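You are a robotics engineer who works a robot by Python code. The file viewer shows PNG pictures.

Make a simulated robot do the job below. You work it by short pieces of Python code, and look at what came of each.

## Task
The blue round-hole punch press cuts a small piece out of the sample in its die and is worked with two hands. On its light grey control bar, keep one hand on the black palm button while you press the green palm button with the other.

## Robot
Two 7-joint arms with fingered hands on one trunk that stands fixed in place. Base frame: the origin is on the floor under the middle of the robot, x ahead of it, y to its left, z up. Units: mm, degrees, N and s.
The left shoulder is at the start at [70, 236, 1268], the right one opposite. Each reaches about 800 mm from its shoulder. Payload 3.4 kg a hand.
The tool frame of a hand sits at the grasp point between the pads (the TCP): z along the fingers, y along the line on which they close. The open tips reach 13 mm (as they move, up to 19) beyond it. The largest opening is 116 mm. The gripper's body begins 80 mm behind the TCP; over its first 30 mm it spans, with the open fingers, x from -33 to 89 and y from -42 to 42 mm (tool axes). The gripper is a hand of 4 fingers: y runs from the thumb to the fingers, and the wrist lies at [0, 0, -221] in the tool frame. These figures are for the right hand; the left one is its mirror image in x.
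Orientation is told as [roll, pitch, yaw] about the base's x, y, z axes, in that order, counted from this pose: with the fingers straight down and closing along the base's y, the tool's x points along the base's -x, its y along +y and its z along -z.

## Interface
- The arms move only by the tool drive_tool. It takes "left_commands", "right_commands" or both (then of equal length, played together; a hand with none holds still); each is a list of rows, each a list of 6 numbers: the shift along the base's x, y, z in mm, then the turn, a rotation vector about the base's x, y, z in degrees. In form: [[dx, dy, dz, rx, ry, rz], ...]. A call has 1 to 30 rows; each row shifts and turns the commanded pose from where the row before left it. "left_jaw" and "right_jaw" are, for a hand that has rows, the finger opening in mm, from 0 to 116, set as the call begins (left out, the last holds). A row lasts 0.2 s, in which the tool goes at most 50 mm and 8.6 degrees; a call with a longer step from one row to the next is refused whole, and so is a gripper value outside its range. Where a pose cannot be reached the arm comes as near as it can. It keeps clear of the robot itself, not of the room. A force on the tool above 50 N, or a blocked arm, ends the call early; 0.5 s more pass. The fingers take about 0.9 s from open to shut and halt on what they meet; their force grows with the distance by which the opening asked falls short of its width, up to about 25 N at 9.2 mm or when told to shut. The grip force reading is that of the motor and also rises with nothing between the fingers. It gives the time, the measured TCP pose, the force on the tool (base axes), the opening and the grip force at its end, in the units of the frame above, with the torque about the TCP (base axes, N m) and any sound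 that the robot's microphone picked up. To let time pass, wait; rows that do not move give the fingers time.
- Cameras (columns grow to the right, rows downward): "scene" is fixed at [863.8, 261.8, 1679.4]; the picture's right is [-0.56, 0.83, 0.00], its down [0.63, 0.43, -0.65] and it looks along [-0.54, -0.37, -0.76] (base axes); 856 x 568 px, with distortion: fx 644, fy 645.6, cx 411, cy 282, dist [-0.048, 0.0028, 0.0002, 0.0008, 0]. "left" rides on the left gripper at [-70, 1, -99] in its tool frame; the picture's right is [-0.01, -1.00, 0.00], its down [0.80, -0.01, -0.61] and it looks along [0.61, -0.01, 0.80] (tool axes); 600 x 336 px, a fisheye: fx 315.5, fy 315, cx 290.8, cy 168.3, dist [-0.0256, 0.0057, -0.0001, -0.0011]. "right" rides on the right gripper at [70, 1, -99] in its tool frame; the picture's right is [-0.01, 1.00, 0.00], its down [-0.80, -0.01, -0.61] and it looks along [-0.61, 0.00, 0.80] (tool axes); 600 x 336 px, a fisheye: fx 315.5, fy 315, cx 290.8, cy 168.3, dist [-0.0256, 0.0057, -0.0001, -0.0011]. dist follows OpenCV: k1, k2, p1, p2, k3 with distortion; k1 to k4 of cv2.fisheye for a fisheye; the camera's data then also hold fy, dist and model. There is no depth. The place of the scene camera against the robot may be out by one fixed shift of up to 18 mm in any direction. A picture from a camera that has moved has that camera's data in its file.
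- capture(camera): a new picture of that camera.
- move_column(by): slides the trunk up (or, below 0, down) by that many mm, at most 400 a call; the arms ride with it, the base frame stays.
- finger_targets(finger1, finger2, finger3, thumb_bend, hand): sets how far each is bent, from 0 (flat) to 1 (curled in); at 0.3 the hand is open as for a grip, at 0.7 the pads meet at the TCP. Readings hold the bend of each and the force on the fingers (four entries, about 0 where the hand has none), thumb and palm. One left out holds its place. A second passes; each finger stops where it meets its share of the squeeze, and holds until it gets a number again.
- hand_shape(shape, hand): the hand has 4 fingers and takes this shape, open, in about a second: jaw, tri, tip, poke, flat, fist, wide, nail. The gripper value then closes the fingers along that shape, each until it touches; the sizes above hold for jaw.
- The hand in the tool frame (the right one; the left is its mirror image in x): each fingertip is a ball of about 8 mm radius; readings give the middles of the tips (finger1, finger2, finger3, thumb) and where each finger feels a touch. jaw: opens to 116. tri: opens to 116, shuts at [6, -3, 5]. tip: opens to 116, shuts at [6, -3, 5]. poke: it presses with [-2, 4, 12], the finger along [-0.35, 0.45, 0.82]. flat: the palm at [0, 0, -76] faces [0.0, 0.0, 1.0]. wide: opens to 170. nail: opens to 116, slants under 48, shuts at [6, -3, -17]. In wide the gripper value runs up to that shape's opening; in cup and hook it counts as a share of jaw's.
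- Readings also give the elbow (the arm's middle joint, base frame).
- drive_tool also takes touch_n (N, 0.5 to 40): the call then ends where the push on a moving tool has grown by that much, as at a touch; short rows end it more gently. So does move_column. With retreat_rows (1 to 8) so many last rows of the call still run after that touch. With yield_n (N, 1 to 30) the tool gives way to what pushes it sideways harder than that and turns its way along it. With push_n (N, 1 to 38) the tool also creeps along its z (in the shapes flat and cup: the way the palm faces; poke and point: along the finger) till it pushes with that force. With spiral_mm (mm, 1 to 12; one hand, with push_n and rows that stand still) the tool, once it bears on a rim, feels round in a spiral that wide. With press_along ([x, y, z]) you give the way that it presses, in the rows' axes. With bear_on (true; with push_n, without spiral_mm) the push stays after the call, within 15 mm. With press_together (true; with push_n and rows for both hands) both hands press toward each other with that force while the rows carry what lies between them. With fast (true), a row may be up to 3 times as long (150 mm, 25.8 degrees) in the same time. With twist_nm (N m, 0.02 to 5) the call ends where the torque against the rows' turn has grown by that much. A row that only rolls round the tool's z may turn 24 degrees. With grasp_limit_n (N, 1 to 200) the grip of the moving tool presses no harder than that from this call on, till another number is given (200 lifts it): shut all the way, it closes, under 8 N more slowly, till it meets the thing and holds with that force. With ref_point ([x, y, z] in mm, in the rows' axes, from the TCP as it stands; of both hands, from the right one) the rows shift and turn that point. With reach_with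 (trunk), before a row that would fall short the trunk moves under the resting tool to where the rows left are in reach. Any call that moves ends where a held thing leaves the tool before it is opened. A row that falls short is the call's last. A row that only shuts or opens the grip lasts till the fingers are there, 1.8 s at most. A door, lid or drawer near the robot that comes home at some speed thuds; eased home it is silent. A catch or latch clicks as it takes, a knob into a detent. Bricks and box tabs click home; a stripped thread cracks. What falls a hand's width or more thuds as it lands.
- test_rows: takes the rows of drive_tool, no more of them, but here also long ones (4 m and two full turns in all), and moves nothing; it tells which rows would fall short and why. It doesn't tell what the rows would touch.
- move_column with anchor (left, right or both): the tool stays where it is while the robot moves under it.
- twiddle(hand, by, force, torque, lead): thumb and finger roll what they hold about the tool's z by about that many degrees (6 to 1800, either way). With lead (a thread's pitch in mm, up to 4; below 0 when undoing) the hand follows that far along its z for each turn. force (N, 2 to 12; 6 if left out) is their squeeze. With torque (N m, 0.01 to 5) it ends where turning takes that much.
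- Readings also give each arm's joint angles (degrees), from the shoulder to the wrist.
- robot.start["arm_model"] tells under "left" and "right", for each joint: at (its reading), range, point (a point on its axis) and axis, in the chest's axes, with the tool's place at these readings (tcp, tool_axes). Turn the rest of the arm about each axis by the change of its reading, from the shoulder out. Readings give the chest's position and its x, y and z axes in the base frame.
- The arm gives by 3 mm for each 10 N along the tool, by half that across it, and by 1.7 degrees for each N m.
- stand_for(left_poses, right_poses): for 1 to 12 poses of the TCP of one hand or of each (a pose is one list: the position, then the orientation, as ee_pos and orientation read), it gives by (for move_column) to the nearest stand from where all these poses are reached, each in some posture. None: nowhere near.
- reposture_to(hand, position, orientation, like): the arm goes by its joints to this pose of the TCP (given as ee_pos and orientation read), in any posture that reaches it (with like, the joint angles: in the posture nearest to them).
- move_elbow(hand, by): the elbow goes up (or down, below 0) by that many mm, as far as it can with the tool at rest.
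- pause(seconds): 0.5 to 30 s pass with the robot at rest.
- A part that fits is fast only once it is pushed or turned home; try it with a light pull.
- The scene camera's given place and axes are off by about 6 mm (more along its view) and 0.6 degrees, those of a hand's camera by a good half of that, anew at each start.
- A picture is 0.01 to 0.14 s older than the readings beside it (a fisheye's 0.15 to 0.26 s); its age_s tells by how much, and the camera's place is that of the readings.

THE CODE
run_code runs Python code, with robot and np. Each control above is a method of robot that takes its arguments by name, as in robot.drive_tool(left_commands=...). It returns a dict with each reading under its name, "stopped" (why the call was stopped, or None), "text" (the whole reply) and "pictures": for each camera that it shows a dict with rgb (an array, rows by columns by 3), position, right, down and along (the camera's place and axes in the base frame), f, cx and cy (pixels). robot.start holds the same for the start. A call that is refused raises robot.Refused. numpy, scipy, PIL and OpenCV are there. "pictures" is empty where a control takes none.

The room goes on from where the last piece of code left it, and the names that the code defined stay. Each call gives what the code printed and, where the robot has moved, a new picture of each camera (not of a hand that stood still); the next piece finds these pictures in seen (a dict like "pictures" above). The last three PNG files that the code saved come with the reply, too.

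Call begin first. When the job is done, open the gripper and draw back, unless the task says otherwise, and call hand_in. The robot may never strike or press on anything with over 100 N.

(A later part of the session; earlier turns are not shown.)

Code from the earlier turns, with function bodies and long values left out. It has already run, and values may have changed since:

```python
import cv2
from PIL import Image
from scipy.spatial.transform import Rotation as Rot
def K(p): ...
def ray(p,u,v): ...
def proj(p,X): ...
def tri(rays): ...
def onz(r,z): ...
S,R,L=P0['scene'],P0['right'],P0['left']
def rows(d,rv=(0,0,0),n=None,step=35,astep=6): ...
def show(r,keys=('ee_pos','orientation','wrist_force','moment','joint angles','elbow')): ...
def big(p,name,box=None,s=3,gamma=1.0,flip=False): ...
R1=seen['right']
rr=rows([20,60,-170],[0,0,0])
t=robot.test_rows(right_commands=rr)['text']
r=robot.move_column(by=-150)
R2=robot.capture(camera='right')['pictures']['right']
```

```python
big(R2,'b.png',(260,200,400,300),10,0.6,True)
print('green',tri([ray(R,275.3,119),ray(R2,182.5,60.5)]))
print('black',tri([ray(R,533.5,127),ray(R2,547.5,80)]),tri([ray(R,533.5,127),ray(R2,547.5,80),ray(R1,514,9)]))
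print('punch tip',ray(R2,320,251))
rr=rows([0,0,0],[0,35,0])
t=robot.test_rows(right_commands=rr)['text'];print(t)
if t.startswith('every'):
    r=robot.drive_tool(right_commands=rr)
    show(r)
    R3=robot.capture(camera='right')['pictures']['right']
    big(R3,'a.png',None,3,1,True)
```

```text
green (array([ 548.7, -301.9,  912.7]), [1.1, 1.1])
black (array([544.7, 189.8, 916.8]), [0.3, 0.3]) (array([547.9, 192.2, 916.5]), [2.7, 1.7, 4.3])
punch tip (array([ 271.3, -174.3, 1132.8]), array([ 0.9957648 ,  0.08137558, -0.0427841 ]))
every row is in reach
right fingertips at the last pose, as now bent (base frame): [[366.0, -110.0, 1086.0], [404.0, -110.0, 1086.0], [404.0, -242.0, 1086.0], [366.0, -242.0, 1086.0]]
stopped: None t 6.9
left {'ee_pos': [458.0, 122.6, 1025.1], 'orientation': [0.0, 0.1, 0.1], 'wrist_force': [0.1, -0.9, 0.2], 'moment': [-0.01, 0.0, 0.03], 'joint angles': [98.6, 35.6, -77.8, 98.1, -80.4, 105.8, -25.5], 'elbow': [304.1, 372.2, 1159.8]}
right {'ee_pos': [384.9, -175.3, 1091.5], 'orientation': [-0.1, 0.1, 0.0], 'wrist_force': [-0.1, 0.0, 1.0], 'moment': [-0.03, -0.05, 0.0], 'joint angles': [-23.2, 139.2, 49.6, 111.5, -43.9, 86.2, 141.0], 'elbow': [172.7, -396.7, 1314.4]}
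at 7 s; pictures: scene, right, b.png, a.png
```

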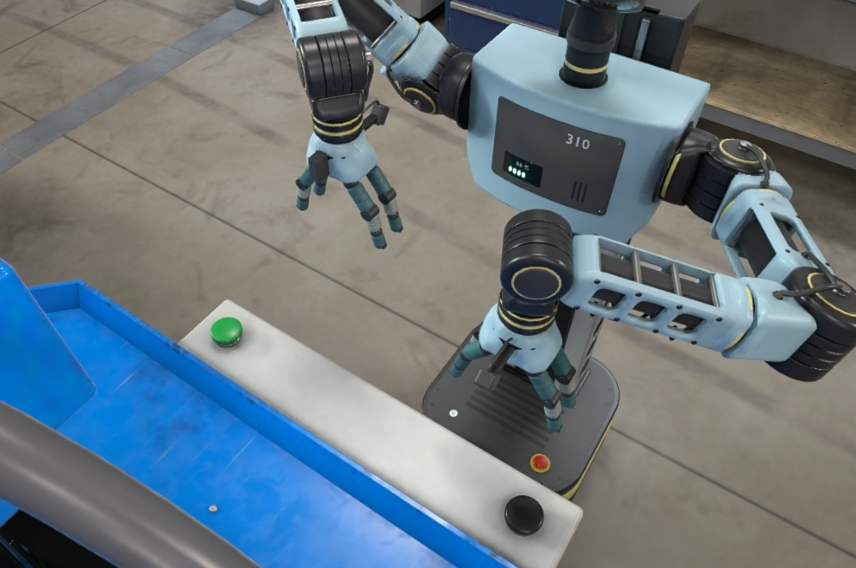

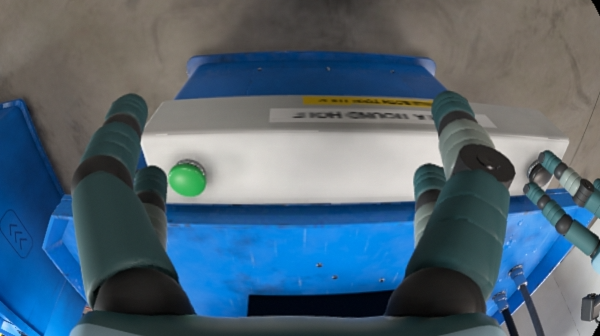

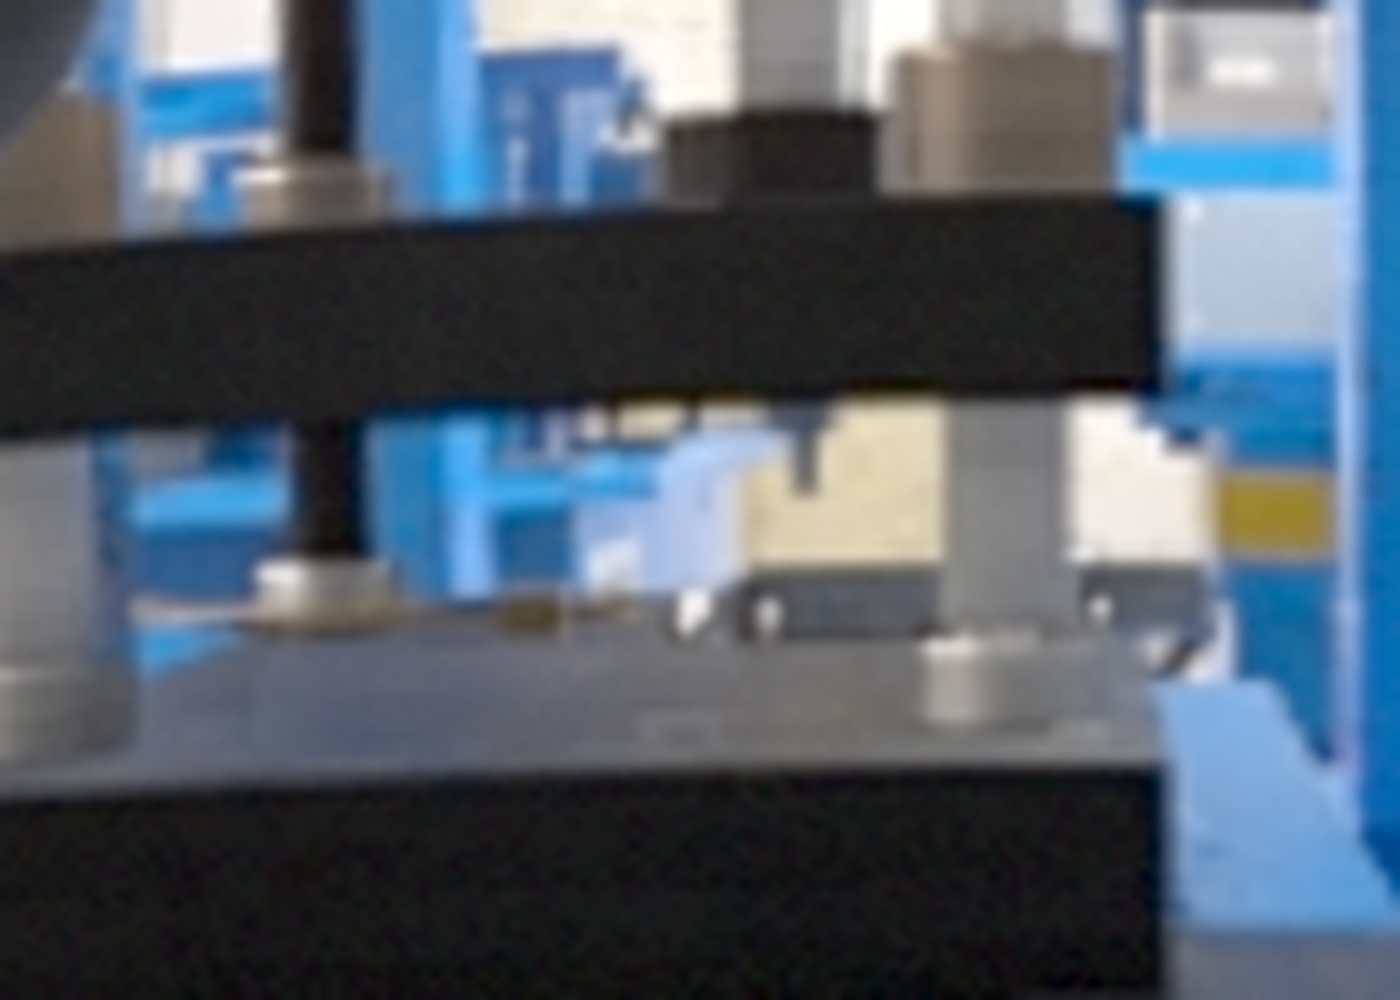

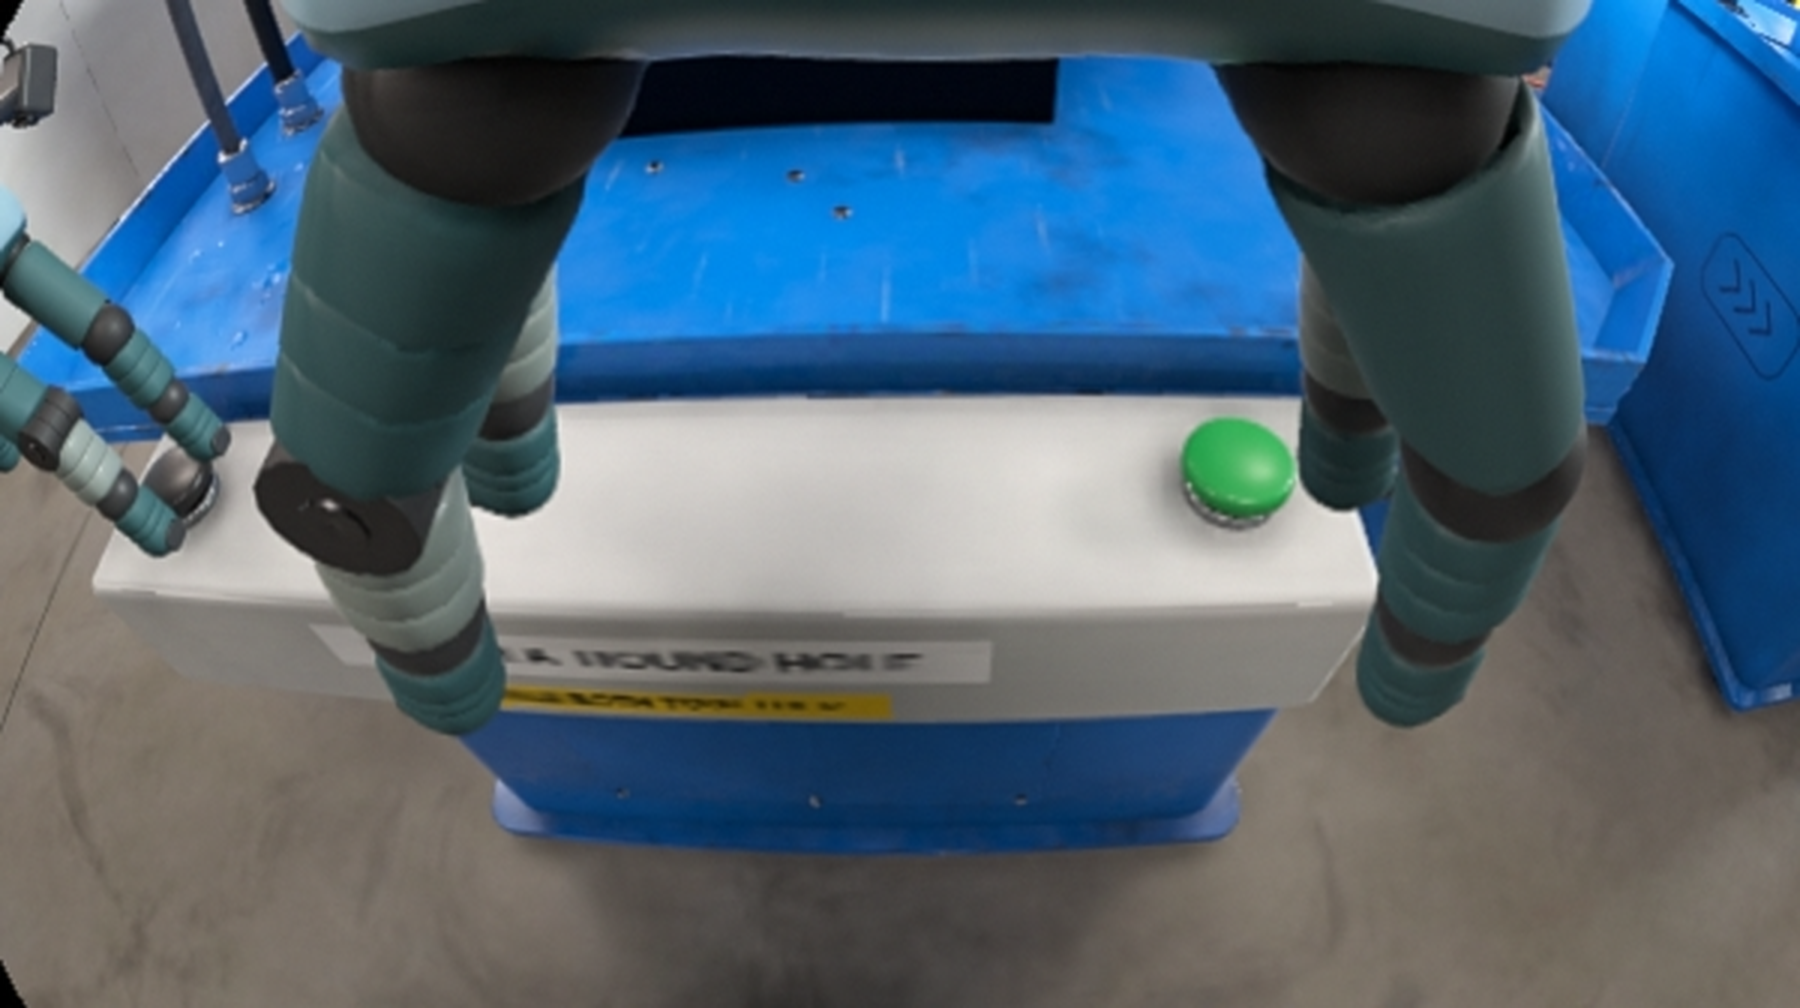

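```python
ll=rows([88,75,0],n=8)
rr=rows([-10,95,-150],n=8)
t=robot.test_rows(left_commands=ll,right_commands=rr)['text'];print(t)
if t.startswith('every'):
    r=robot.drive_tool(left_commands=ll,right_commands=rr)
    show(r)
    R4=robot.capture(camera='right')['pictures']['right']
    L4=robot.capture(camera='left')['pictures']['left']
    big(R4,'a.png',None,3,1,True)
    big(L4,'b.png',None,3,1,False)
```

```text
every row is in reach
left fingertips at the last pose, as now bent (base frame): [[564.0, 263.0, 1020.0], [526.0, 263.0, 1020.0], [526.0, 131.0, 1020.0], [564.0, 131.0, 1020.0]]
right fingertips at the last pose, as now bent (base frame): [[356.0, -15.0, 936.0], [394.0, -15.0, 936.0], [394.0, -147.0, 936.0], [356.0, -147.0, 936.0]]
stopped: None t 10.0
left {'ee_pos': [545.3, 197.0, 1025.3], 'orientation': [0.0, 0.1, 0.1], 'wrist_force': [0.0, -0.4, -0.5], 'moment': [-0.03, 0.0, 0.02], 'joint angles': [100.6, 35.0, -82.7, 75.6, -84.8, 105.0, -48.2], 'elbow': [305.1, 368.4, 1163.9]}
right {'ee_pos': [375.1, -82.2, 941.7], 'orientation': [0.1, 0.2, -0.1], 'wrist_force': [-0.2, -0.3, 0.2], 'moment': [0.01, 0.0, 0.0], 'joint angles': [-58.4, 146.5, 67.2, 119.4, -68.8, 74.1, 167.8], 'elbow': [284.1, -366.2, 1236.2]}
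at 10 s; pictures: scene, right, left, a.png, b.png
```

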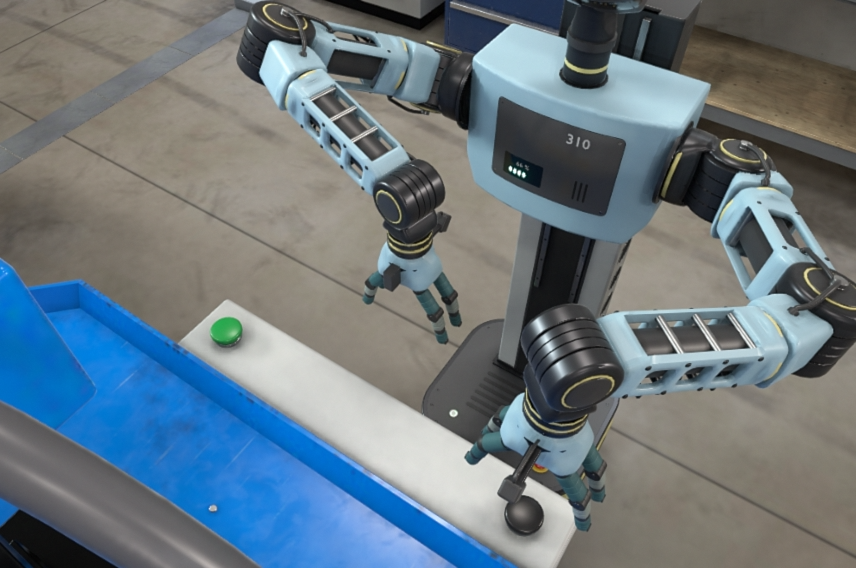

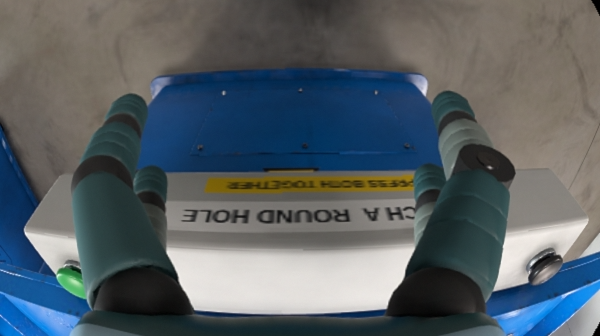

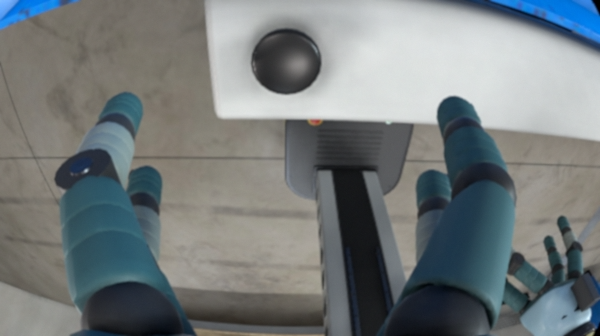

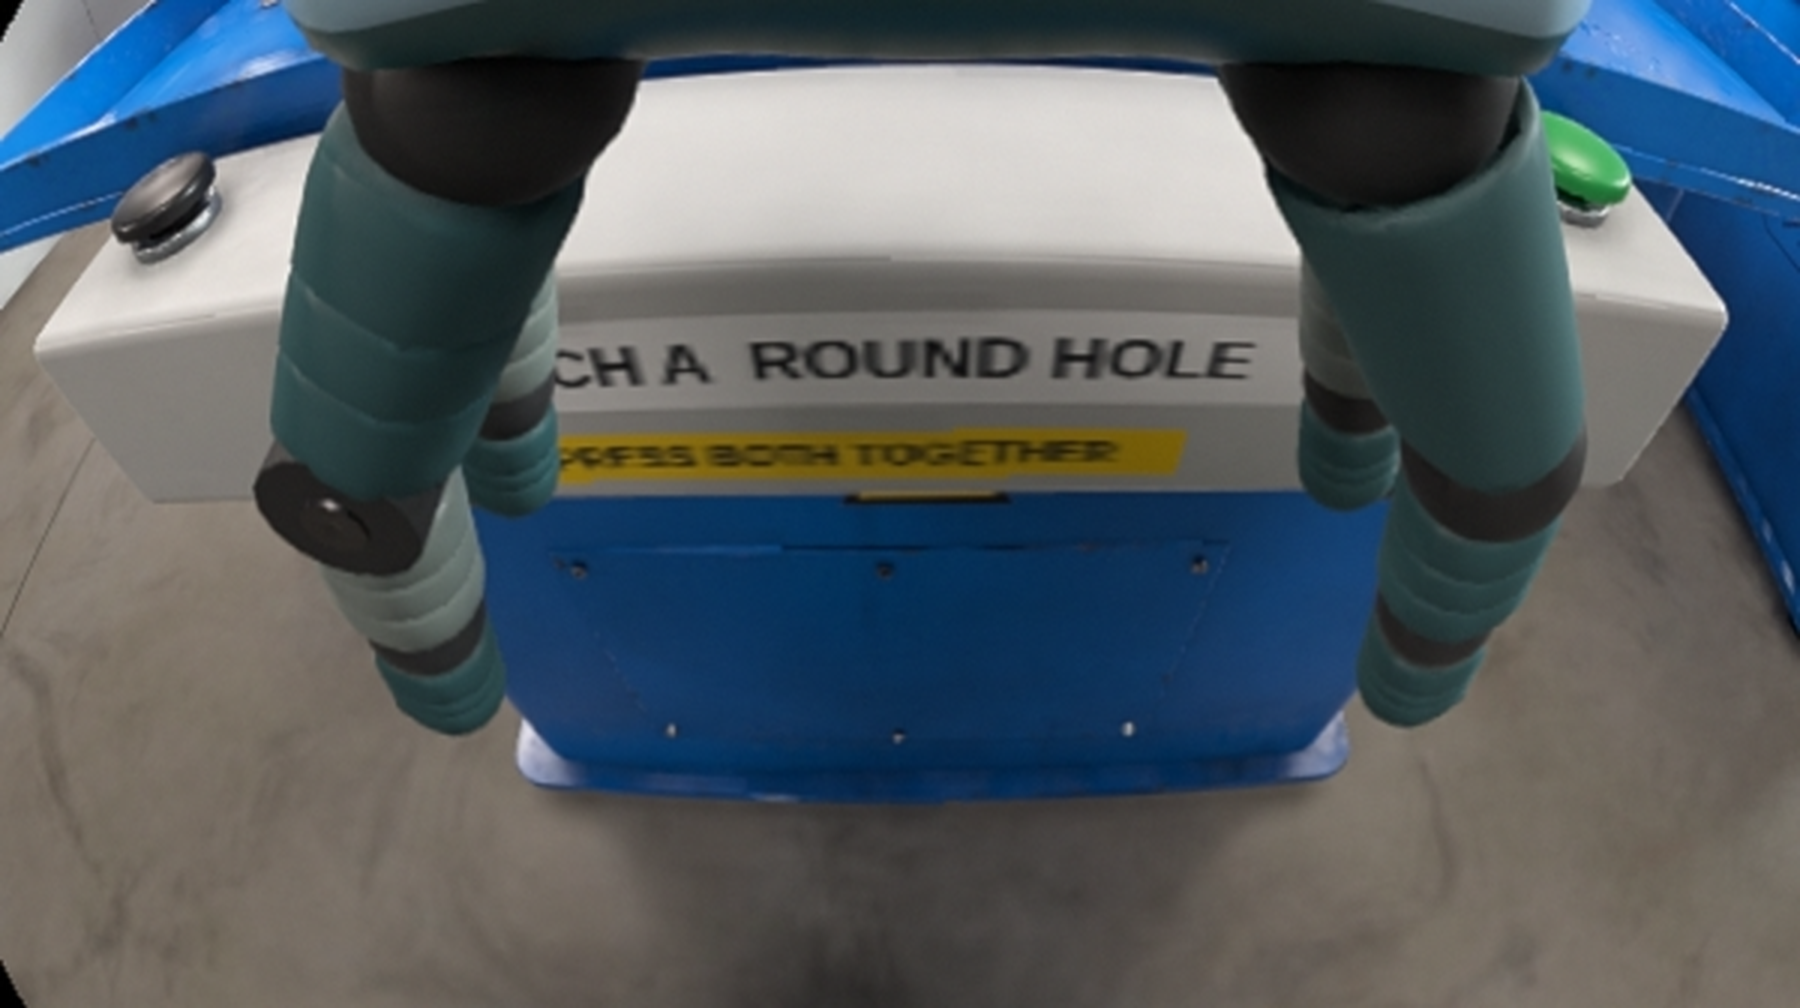

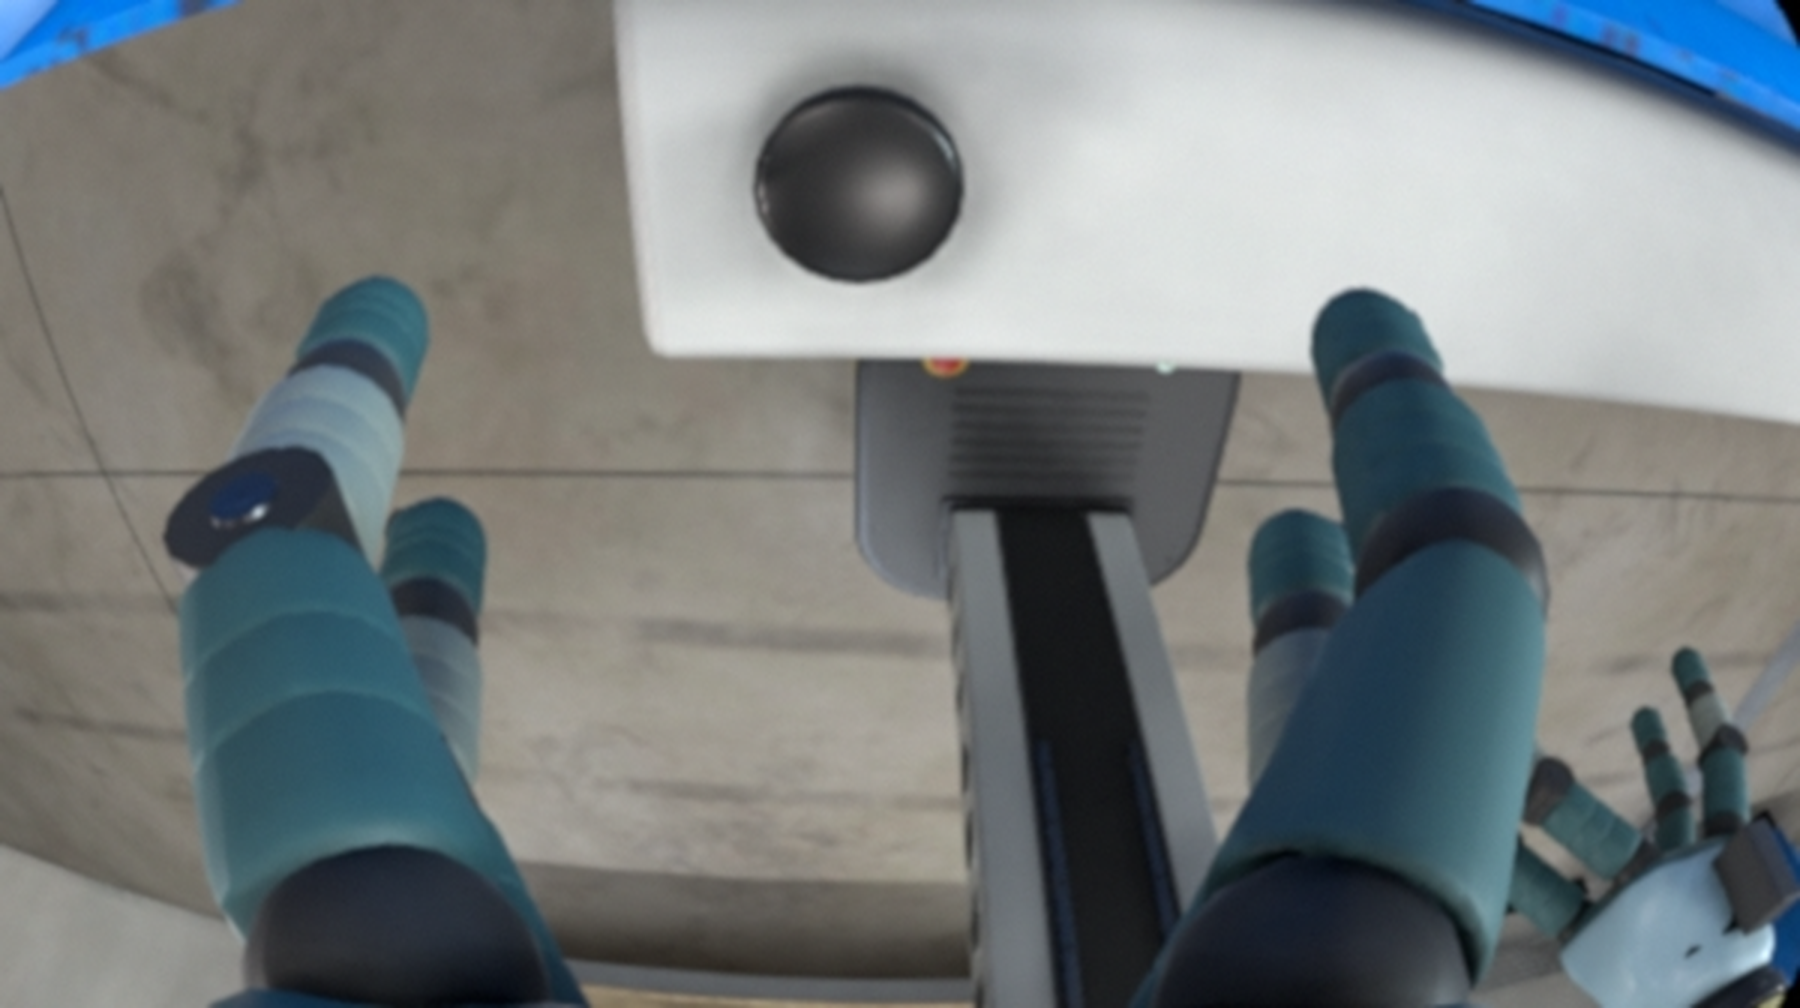

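```python
print('black',tri([ray(L4,286.3,61.5),ray(R4,545.5,270),ray(R2,547.5,80),ray(R,533.5,127)]), onz(ray(L4,286.3,61.5),913))
rr=rows([10,-60,85],n=4)+rows([163,-160,0],n=8)
t=robot.test_rows(right_commands=rr)['text'];print(t)
if t.startswith('every'):
    r=robot.drive_tool(right_commands=rr)
    show(r)
    R5=robot.capture(camera='right')['pictures']['right']
    big(R5,'a.png',None,3,1,False)
```

```text
black (array([548.4, 198.1, 912.1]), [2.9, 0.6, 2.3, 1.9]) [546.8 200.4 913. ]
every row is in reach
right fingertips at the last pose, as now bent (base frame): [[530.0, -235.0, 1021.0], [568.0, -235.0, 1021.0], [568.0, -367.0, 1021.0], [530.0, -367.0, 1021.0]]
stopped: None t 13.7
left {'ee_pos': [545.9, 195.6, 1024.4], 'orientation': [0.0, 0.1, 0.1], 'wrist_force': [-0.2, -0.4, -0.4], 'moment': [-0.02, 0.01, -0.03], 'joint angles': [100.7, 35.1, -82.7, 75.7, -84.7, 105.1, -48.2], 'elbow': [305.1, 368.4, 1163.9]}
right {'ee_pos': [548.3, -300.2, 1025.8], 'orientation': [0.1, 0.2, 0.0], 'wrist_force': [0.0, -0.5, 0.0], 'moment': [0.03, 0.0, -0.01], 'joint angles': [-54.8, 137.8, 57.7, 73.6, -63.8, 90.8, 114.3], 'elbow': [257.7, -401.7, 1229.6]}
at 14 s; pictures: scene, right, a.png
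```

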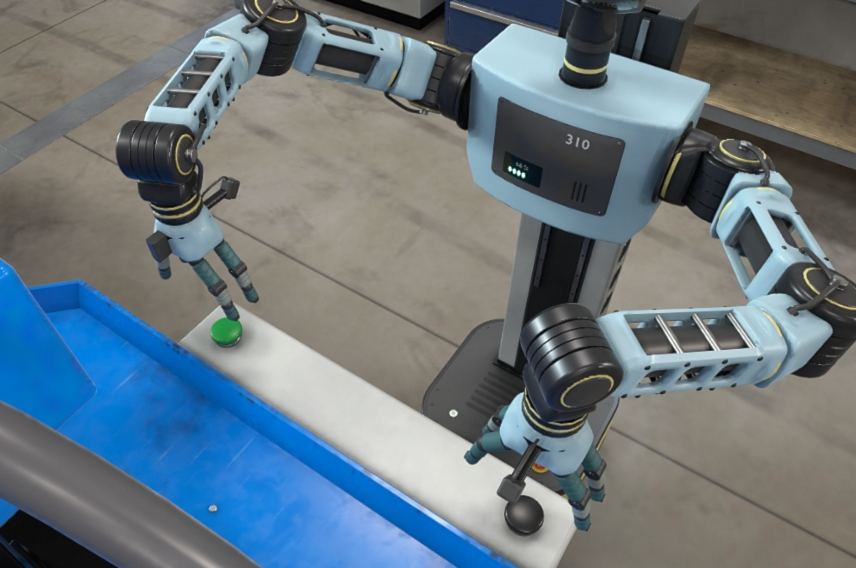

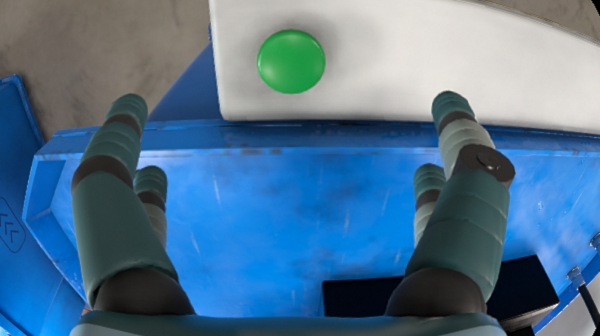

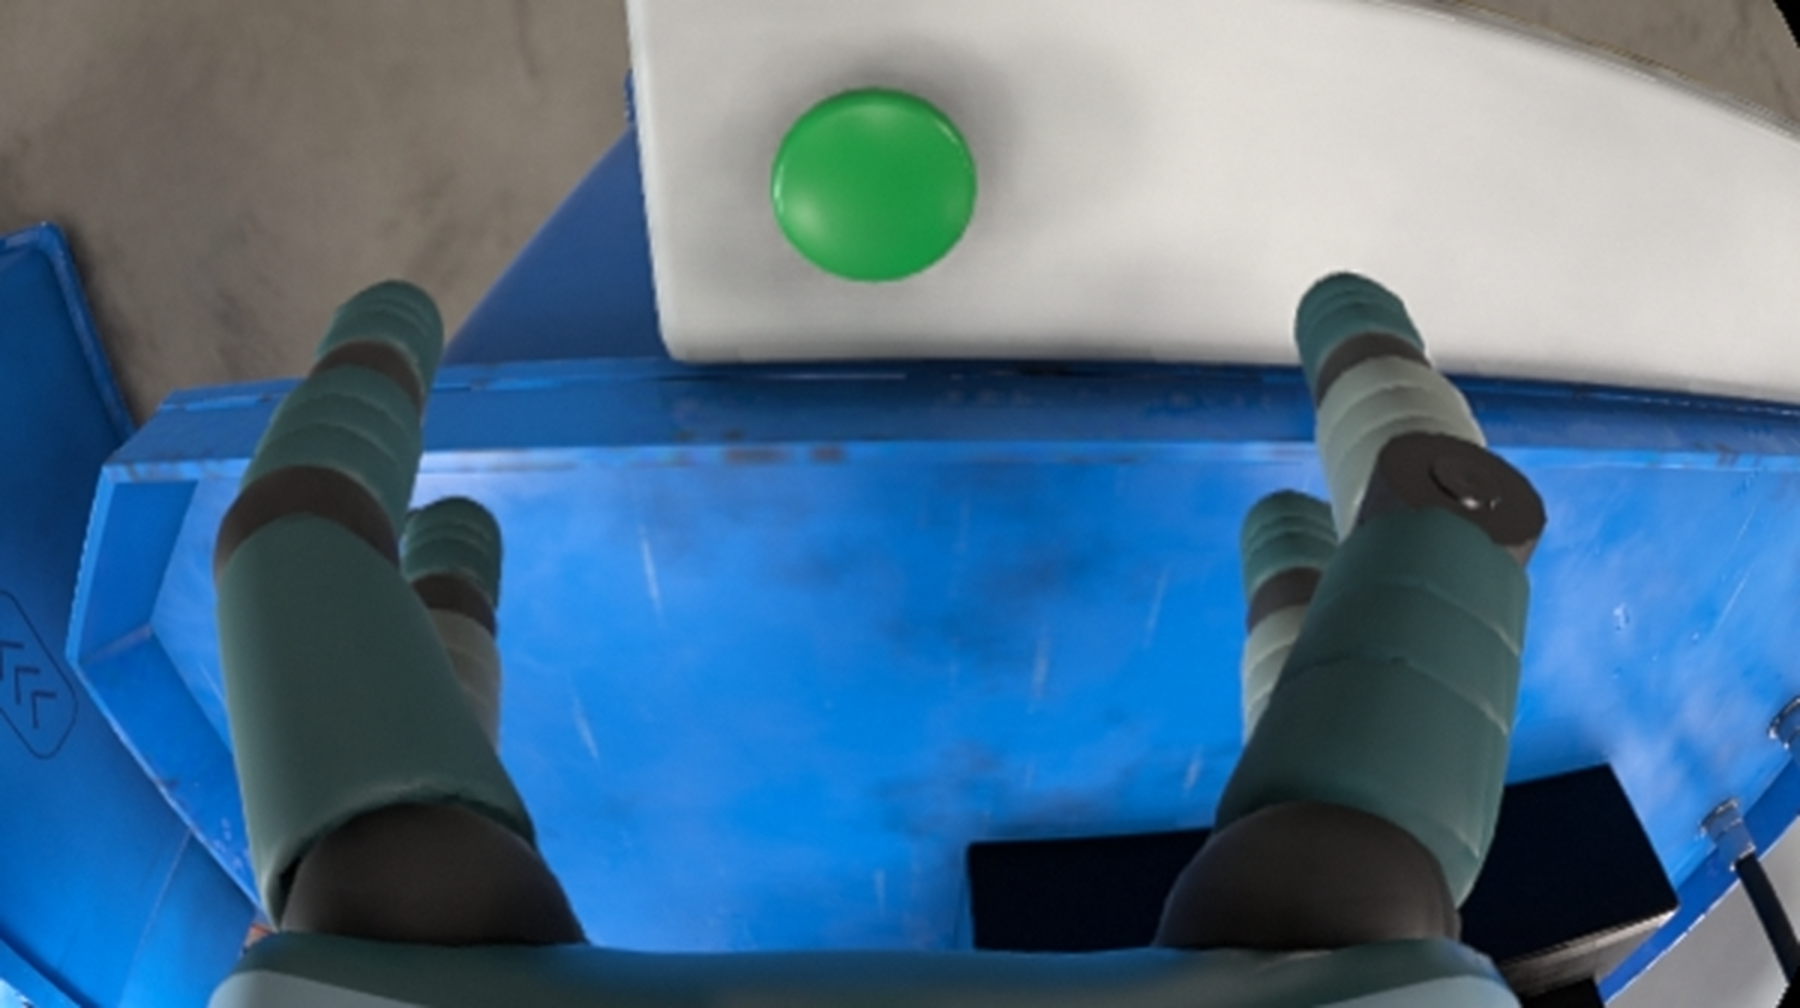

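```python
print('green',tri([ray(R5,291.3,61.7),ray(R2,182.5,60.5),ray(R3,187.5,178.5),ray(R,275.3,119)]), onz(ray(R5,291.3,61.7),912))
def fl(x,y): return (600-x/3,336-y/3)
for n,a,b in [('bolster top right',(1042,644),(1051,436)),('die top right',(947,544),(950,338)),('ram low right',(947,441),(950,226)),('ram top right',(947,381),(950,167)),('rod collar',(835,293),(832,141)),('post foot',(905,505),(903,310)),('rim corner',(1595,780),(1655,600)),('upright',(1133,625),(1143,448))]:
    print(n,tri([ray(R1,*fl(*a)),ray(R2,*fl(*b))]))
o,d=ray(R2,320,251)
for x in (950,1000,1050,1100,1150): print(o+d*(x-o[0])/d[0])
print('sample?',onz(ray(R2,332,227),1060),onz(ray(R2,322,236),1060))
```

```text
green (array([ 546.6, -301.3,  912.3]), [0.6, 2.4, 3.6, 2.0]) [ 546.8 -300.7  912. ]
bolster top right (array([ 863. , -260.4,  990.1]), [0.7, 0.7])
die top right (array([ 912.1, -195.9, 1047.4]), [0.1, 0.1])
ram low right (array([ 910.3, -195.8, 1124.2]), [0.0, 0.0])
ram top right (array([ 919.7, -196.2, 1165. ]), [0.1, 0.1])
rod collar (array([1184.2,  -95.1, 1205.2]), [1.7, 1.7])
post foot (array([ 959.4, -164.3, 1062.1]), [1.1, 1.1])
rim corner (array([ 731.5, -681.6,  912.6]), [1.7, 1.7])
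upright (array([ 960.4, -347.9,  957.2]), [2.0, 2.0])
[ 950.         -118.83548768 1103.63893165]
[1000.         -114.74940309 1101.4906284 ]
[1050.         -110.66331849 1099.34232515]
[1100.         -106.57723389 1097.1940219 ]
[1150.         -102.49114929 1095.04571865]
sample? [ 881.3 -100.1 1060. ] [1071.4 -103.2 1060. ]
at 14 s; pictures: none, as the robot has not moved
```

```python
r=robot.hand_shape(shape='poke',hand='left')
r=robot.hand_shape(shape='poke',hand='right')
print(r['text'])
```

```text
time_s: 16.9
left_ee_pos: [546.0, 195.6, 1024.4]
left_orientation: [0.0, 0.1, 0.1]
left_wrist_force: [-0.8, -0.1, 0.6]
left_moment: [0.03, -0.02, -0.02]
left_opening: 0.2
left_finger_force: 0.1
left_shape: poke
left_bend: [0.73, 0.73, 0.73, 0.3]
left_finger forces: [0.0, 0.1, 0.0, 0.0, 0.0, 0.0]
left_fingertips: [[-19.0, 11.4, -21.3], [19.0, 13.1, -21.1], [18.9, -12.7, -21.3], [-0.9, 1.4, 5.0]]
left_joint angles: [100.7, 35.1, -82.7, 75.6, -84.7, 105.1, -48.2]
left_elbow: [305.1, 368.4, 1163.9]
right_ee_pos: [548.4, -300.3, 1025.7]
right_orientation: [0.1, 0.2, 0.0]
right_wrist_force: [0.3, -0.2, 0.3]
right_moment: [0.02, -0.03, 0.0]
right_opening: 0.0
right_finger_force: 0.0
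right_shape: poke
right_bend: [0.73, 0.73, 0.73, 0.26]
right_finger forces: [0.1, 0.0, 0.0, 0.0, 0.1, 0.0]
right_fingertips: [[19.1, 11.6, -18.3], [-19.5, 12.5, -19.4], [-18.5, -12.4, -18.8], [2.9, 3.1, 6.0]]
right_joint angles: [-54.8, 137.8, 57.7, 73.5, -63.8, 90.7, 114.3]
right_elbow: [257.7, -401.7, 1229.6]
trunk travel left (down, up): [-625.0, 315.0]
chest position: [4.3, -0.3, 1118.5]
chest axes: [[1.0, 0.0, -0.0033], [0.0, 1.0, 0.0003], [0.0033, -0.0003, 1.0]]
at 17 s; pictures: scene, right, left
```

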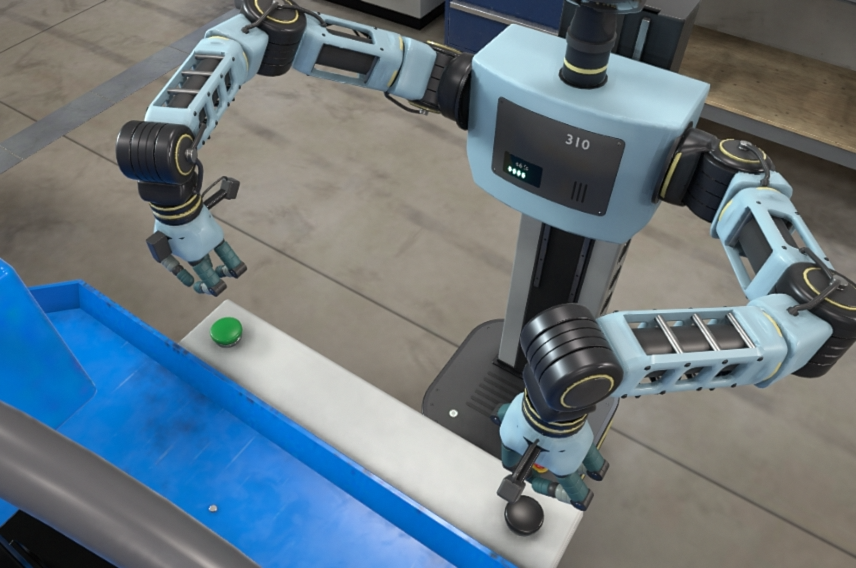

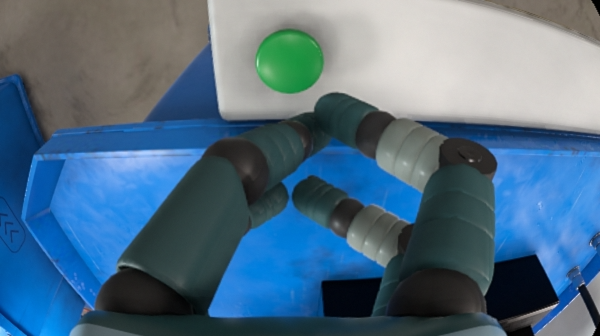

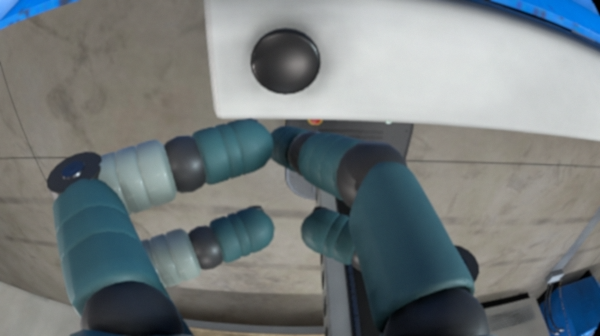

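```python
R0m=np.diag([-1.,1,-1])
def Rm(rpy): return Rot.from_euler('xyz',rpy,degrees=True).as_matrix()@R0m
def rpy_of(M): return Rot.from_matrix(M@R0m.T).as_euler('xyz',degrees=True)
Pr=robot.capture(camera='right')['pictures']['right']
M0=Rm(r['right_orientation']);p0=np.array(r['right_ee_pos'])
camT={k:M0.T@Pr[k] for k in('right','down','along')};camT['position']=M0.T@(Pr['position']-p0)
def camat(p,M):
    c=dict(Pr)
    for k in('right','down','along'): c[k]=M@camT[k]
    c['position']=p+M@camT['position'];return c
G=np.array([547,-301,912.]);B=np.array([547,199.5,912.])
pts=np.array([[910,-196,1124],[910,-196,1165],[910,-196,1047],[910,80,1124],[910,80,1047]])
for yaw in (45,60,75,90):
  for tilt in (25,35,45):
    M=Rot.from_euler('z',yaw,degrees=True).as_matrix()@Rot.from_euler('x',-tilt,degrees=True).as_matrix()@R0m
    c=camat(G+[0,0,14],M)
    f=M@np.array([-.35,.45,.82])
    print(yaw,tilt,'z',M[:,2].round(2),'finger tilt',np.degrees(np.arccos(-f[2])).round(),'cam',c['position'].round(),proj(c,pts).round().astype(int).tolist())
```

```text
45 25 z [ 0.3  -0.3  -0.91] finger tilt 21.0 cam [ 468. -321. 1016.] [[98, 422], [84, 441], [128, 383], [250, 493], [271, 460]]
45 35 z [ 0.41 -0.41 -0.82] finger tilt 22.0 cam [ 458. -311. 1007.] [[96, 390], [78, 406], [132, 358], [231, 484], [259, 455]]
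45 45 z [ 0.5  -0.5  -0.71] finger tilt 26.0 cam [ 448. -302.  996.] [[100, 361], [79, 373], [140, 335], [216, 472], [249, 449]]
60 25 z [ 0.37 -0.21 -0.91] finger tilt 21.0 cam [ 476. -341. 1016.] [[39, 372], [24, 391], [70, 334], [177, 455], [199, 424]]
60 35 z [ 0.5  -0.29 -0.82] finger tilt 22.0 cam [ 463. -334. 1007.] [[47, 335], [29, 351], [84, 304], [169, 436], [196, 409]]
60 45 z [ 0.61 -0.35 -0.71] finger tilt 26.0 cam [ 452. -327.  996.] [[61, 302], [41, 314], [102, 277], [165, 415], [197, 394]]
75 25 z [ 0.41 -0.11 -0.91] finger tilt 21.0 cam [ 489. -358. 1016.] [[-16, 316], [-32, 335], [18, 278], [110, 410], [132, 380]]
75 35 z [ 0.55 -0.15 -0.82] finger tilt 22.0 cam [ 475. -354. 1007.] [[2, 275], [-16, 291], [41, 244], [112, 382], [139, 357]]
75 45 z [ 0.68 -0.18 -0.71] finger tilt 26.0 cam [ 462. -351.  996.] [[27, 240], [6, 253], [68, 216], [119, 356], [150, 336]]
90 25 z [ 0.42 -0.   -0.91] finger tilt 21.0 cam [ 506. -371. 1016.] [[-65, 253], [-82, 274], [-28, 215], [48, 357], [72, 328]]
90 35 z [ 0.57 -0.   -0.82] finger tilt 22.0 cam [ 491. -371. 1007.] [[-37, 212], [-57, 229], [3, 181], [60, 323], [88, 299]]
90 45 z [ 0.71 -0.   -0.71] finger tilt 26.0 cam [ 478. -371.  996.] [[-5, 177], [-26, 190], [38, 152], [78, 293], [109, 274]]
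at 17 s; pictures: none, as the robot has not moved
```

```python
print('bar corner',tri([ray(R4,24.5,230),ray(R2,127,26),ray(R,237,84)]),'rim',tri([ray(R5,35,155),ray(R2,600-1655/3,336-600/3)]))
def mk(yaw,tilt): return Rot.from_euler('z',yaw,degrees=True).as_matrix()@Rot.from_euler('x',-tilt,degrees=True).as_matrix()@R0m
MR=mk(65,40);ML=mk(0,20)
def tip(r,h): return np.array(r[h+'_ee_pos'])+Rm(r[h+'_orientation'])@np.array(r[h+'_fingertips'][3][:3])
def delta(r,h,tipgoal,M):
    p=np.array(tipgoal)-M@np.array(r[h+'_fingertips'][3][:3])
    return p-np.array(r[h+'_ee_pos']),Rot.from_matrix(M@Rm(r[h+'_orientation']).T).as_rotvec(degrees=True)
dl,vl=delta(r,'left',B+[0,0,108],ML);dr,vr=delta(r,'right',G+[0,0,108],MR)
print(dl,vl,dr,vr)
ll=rows(dl,vl,n=16);rr=rows(dr,vr,n=16)
t=robot.test_rows(left_commands=ll+rows([0,0,-115],n=4),right_commands=rr+rows([0,0,-115],n=4))['text'];print(t)
if t.startswith('every'):
    r=robot.drive_tool(left_commands=ll,right_commands=rr);show(r)
    print(tip(r,'left'),tip(r,'right'))
```

```text
bar corner (array([ 498.1, -360.1,  890.5]), [0.3, 1.4, 1.5]) rim (array([ 568.3, -492.2,  987.3]), [9.2, 9.2])
[0.1        4.29453105 0.7772913 ] [-19.99990254  -0.1164358   -0.08152922] [-1.5175442   2.55460773  0.88890825] [-35.5331264  -22.87672421  62.27820138]
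every row is in reach
left fingertips at the last pose, as now bent (base frame): [[564.0, 220.0, 926.0], [526.0, 222.0, 926.0], [526.0, 197.0, 934.0], [546.0, 201.0, 905.0]]
right fingertips at the last pose, as now bent (base frame): [[520.0, -306.0, 918.0], [536.0, -272.0, 919.0], [552.0, -279.0, 935.0], [547.0, -301.0, 906.0]]
stopped: None t 21.5
left {'ee_pos': [545.5, 200.4, 1024.6], 'orientation': [-20.0, -0.2, -0.2], 'wrist_force': [0.1, 0.1, -0.4], 'moment': [0.02, -0.04, 0.02], 'joint angles': [94.0, 44.7, -74.8, 77.1, -74.5, 96.5, -54.0], 'elbow': [284.5, 408.8, 1142.7]}
right {'ee_pos': [547.8, -298.6, 1027.4], 'orientation': [-39.8, -0.4, 65.2], 'wrist_force': [-0.4, -0.7, 0.8], 'moment': [-0.03, 0.01, 0.0], 'joint angles': [-41.6, 123.8, 49.4, 116.5, -106.9, 72.9, 83.6], 'elbow': [196.0, -449.5, 1231.9]}
[ 546.41668387  200.00226671 1019.42588182] [ 549.76746769 -300.9037124  1022.52537386]
at 22 s; pictures: scene, right, left
```

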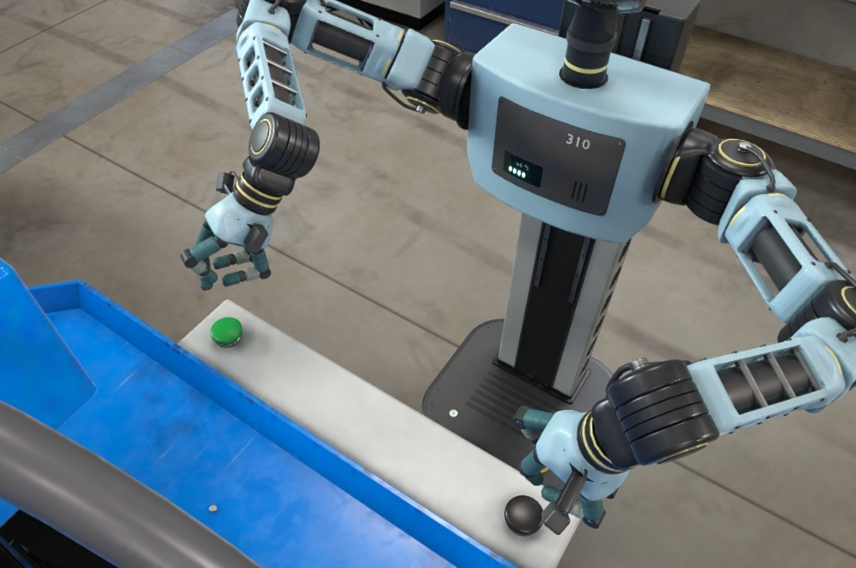

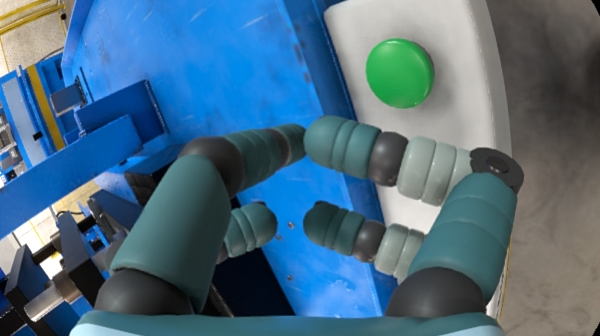

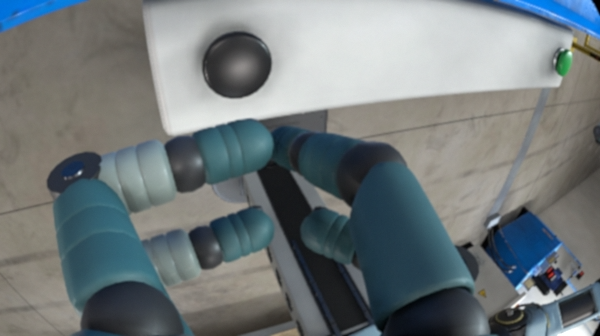

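```python
R6=seen['right'];L6=seen['left']
print('green',tri([ray(R6,399.7,73.5),ray(R5,291.3,61.7)]),onz(ray(R6,399.7,73.5),912))
print('black',tri([ray(L6,236.5,64.7),ray(L4,286.3,61.5)]),onz(ray(L6,236.5,64.7),912))
dl,vl=delta(r,'left',B+[0,0,32],ML);dr,vr=delta(r,'right',G+[0,0,32],MR)
r=robot.drive_tool(left_commands=rows(dl,vl,n=8)+[[0]*6]*3,right_commands=rows(dr,vr,n=8)+[[0]*6]*3);show(r)
print(tip(r,'left'),tip(r,'right'))
R7=robot.capture(camera='right')['pictures']['right'];L7=robot.capture(camera='left')['pictures']['left']
def mark(p,pts,name,s=3):
    a=cv2.resize(p['rgb'],None,fx=s,fy=s,interpolation=cv2.INTER_CUBIC)
    for q in proj(p,pts): cv2.drawMarker(a,(int((q[0]+.5)*s),int((q[1]+.5)*s)),(255,0,0),cv2.MARKER_CROSS,14,1)
    Image.fromarray(a).save(name)
mark(R7,[G,tip(r,'right')],'a.png');mark(L7,[B,tip(r,'left')],'b.png')
```

```text
green (array([ 549.4, -301.6,  907.4]), [1.4, 1.4]) [ 548.5 -303.3  912. ]
black (array([549.1, 200.3, 918.7]), [0.4, 0.4]) [547.4 199.2 912. ]
stopped: None t 23.8
left {'ee_pos': [545.9, 200.8, 949.7], 'orientation': [-20.0, -0.2, -0.1], 'wrist_force': [-1.2, 0.0, -0.1], 'moment': [-0.01, 0.02, 0.0], 'joint angles': [86.0, 47.4, -76.9, 81.7, -77.8, 88.0, -55.4], 'elbow': [276.0, 419.3, 1109.8]}
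right {'ee_pos': [543.3, -297.6, 950.0], 'orientation': [-40.4, -0.1, 65.1], 'wrist_force': [-0.4, 0.6, 0.6], 'moment': [-0.03, 0.01, 0.03], 'joint angles': [-50.1, 124.2, 44.8, 119.6, -119.2, 67.5, 93.8], 'elbow': [214.1, -449.7, 1213.6]}
[546.81737665 200.40386723 944.52588182] [ 545.29876268 -299.95171307  945.16115785]
at 24 s; pictures: scene, right, left, a.png, b.png
```

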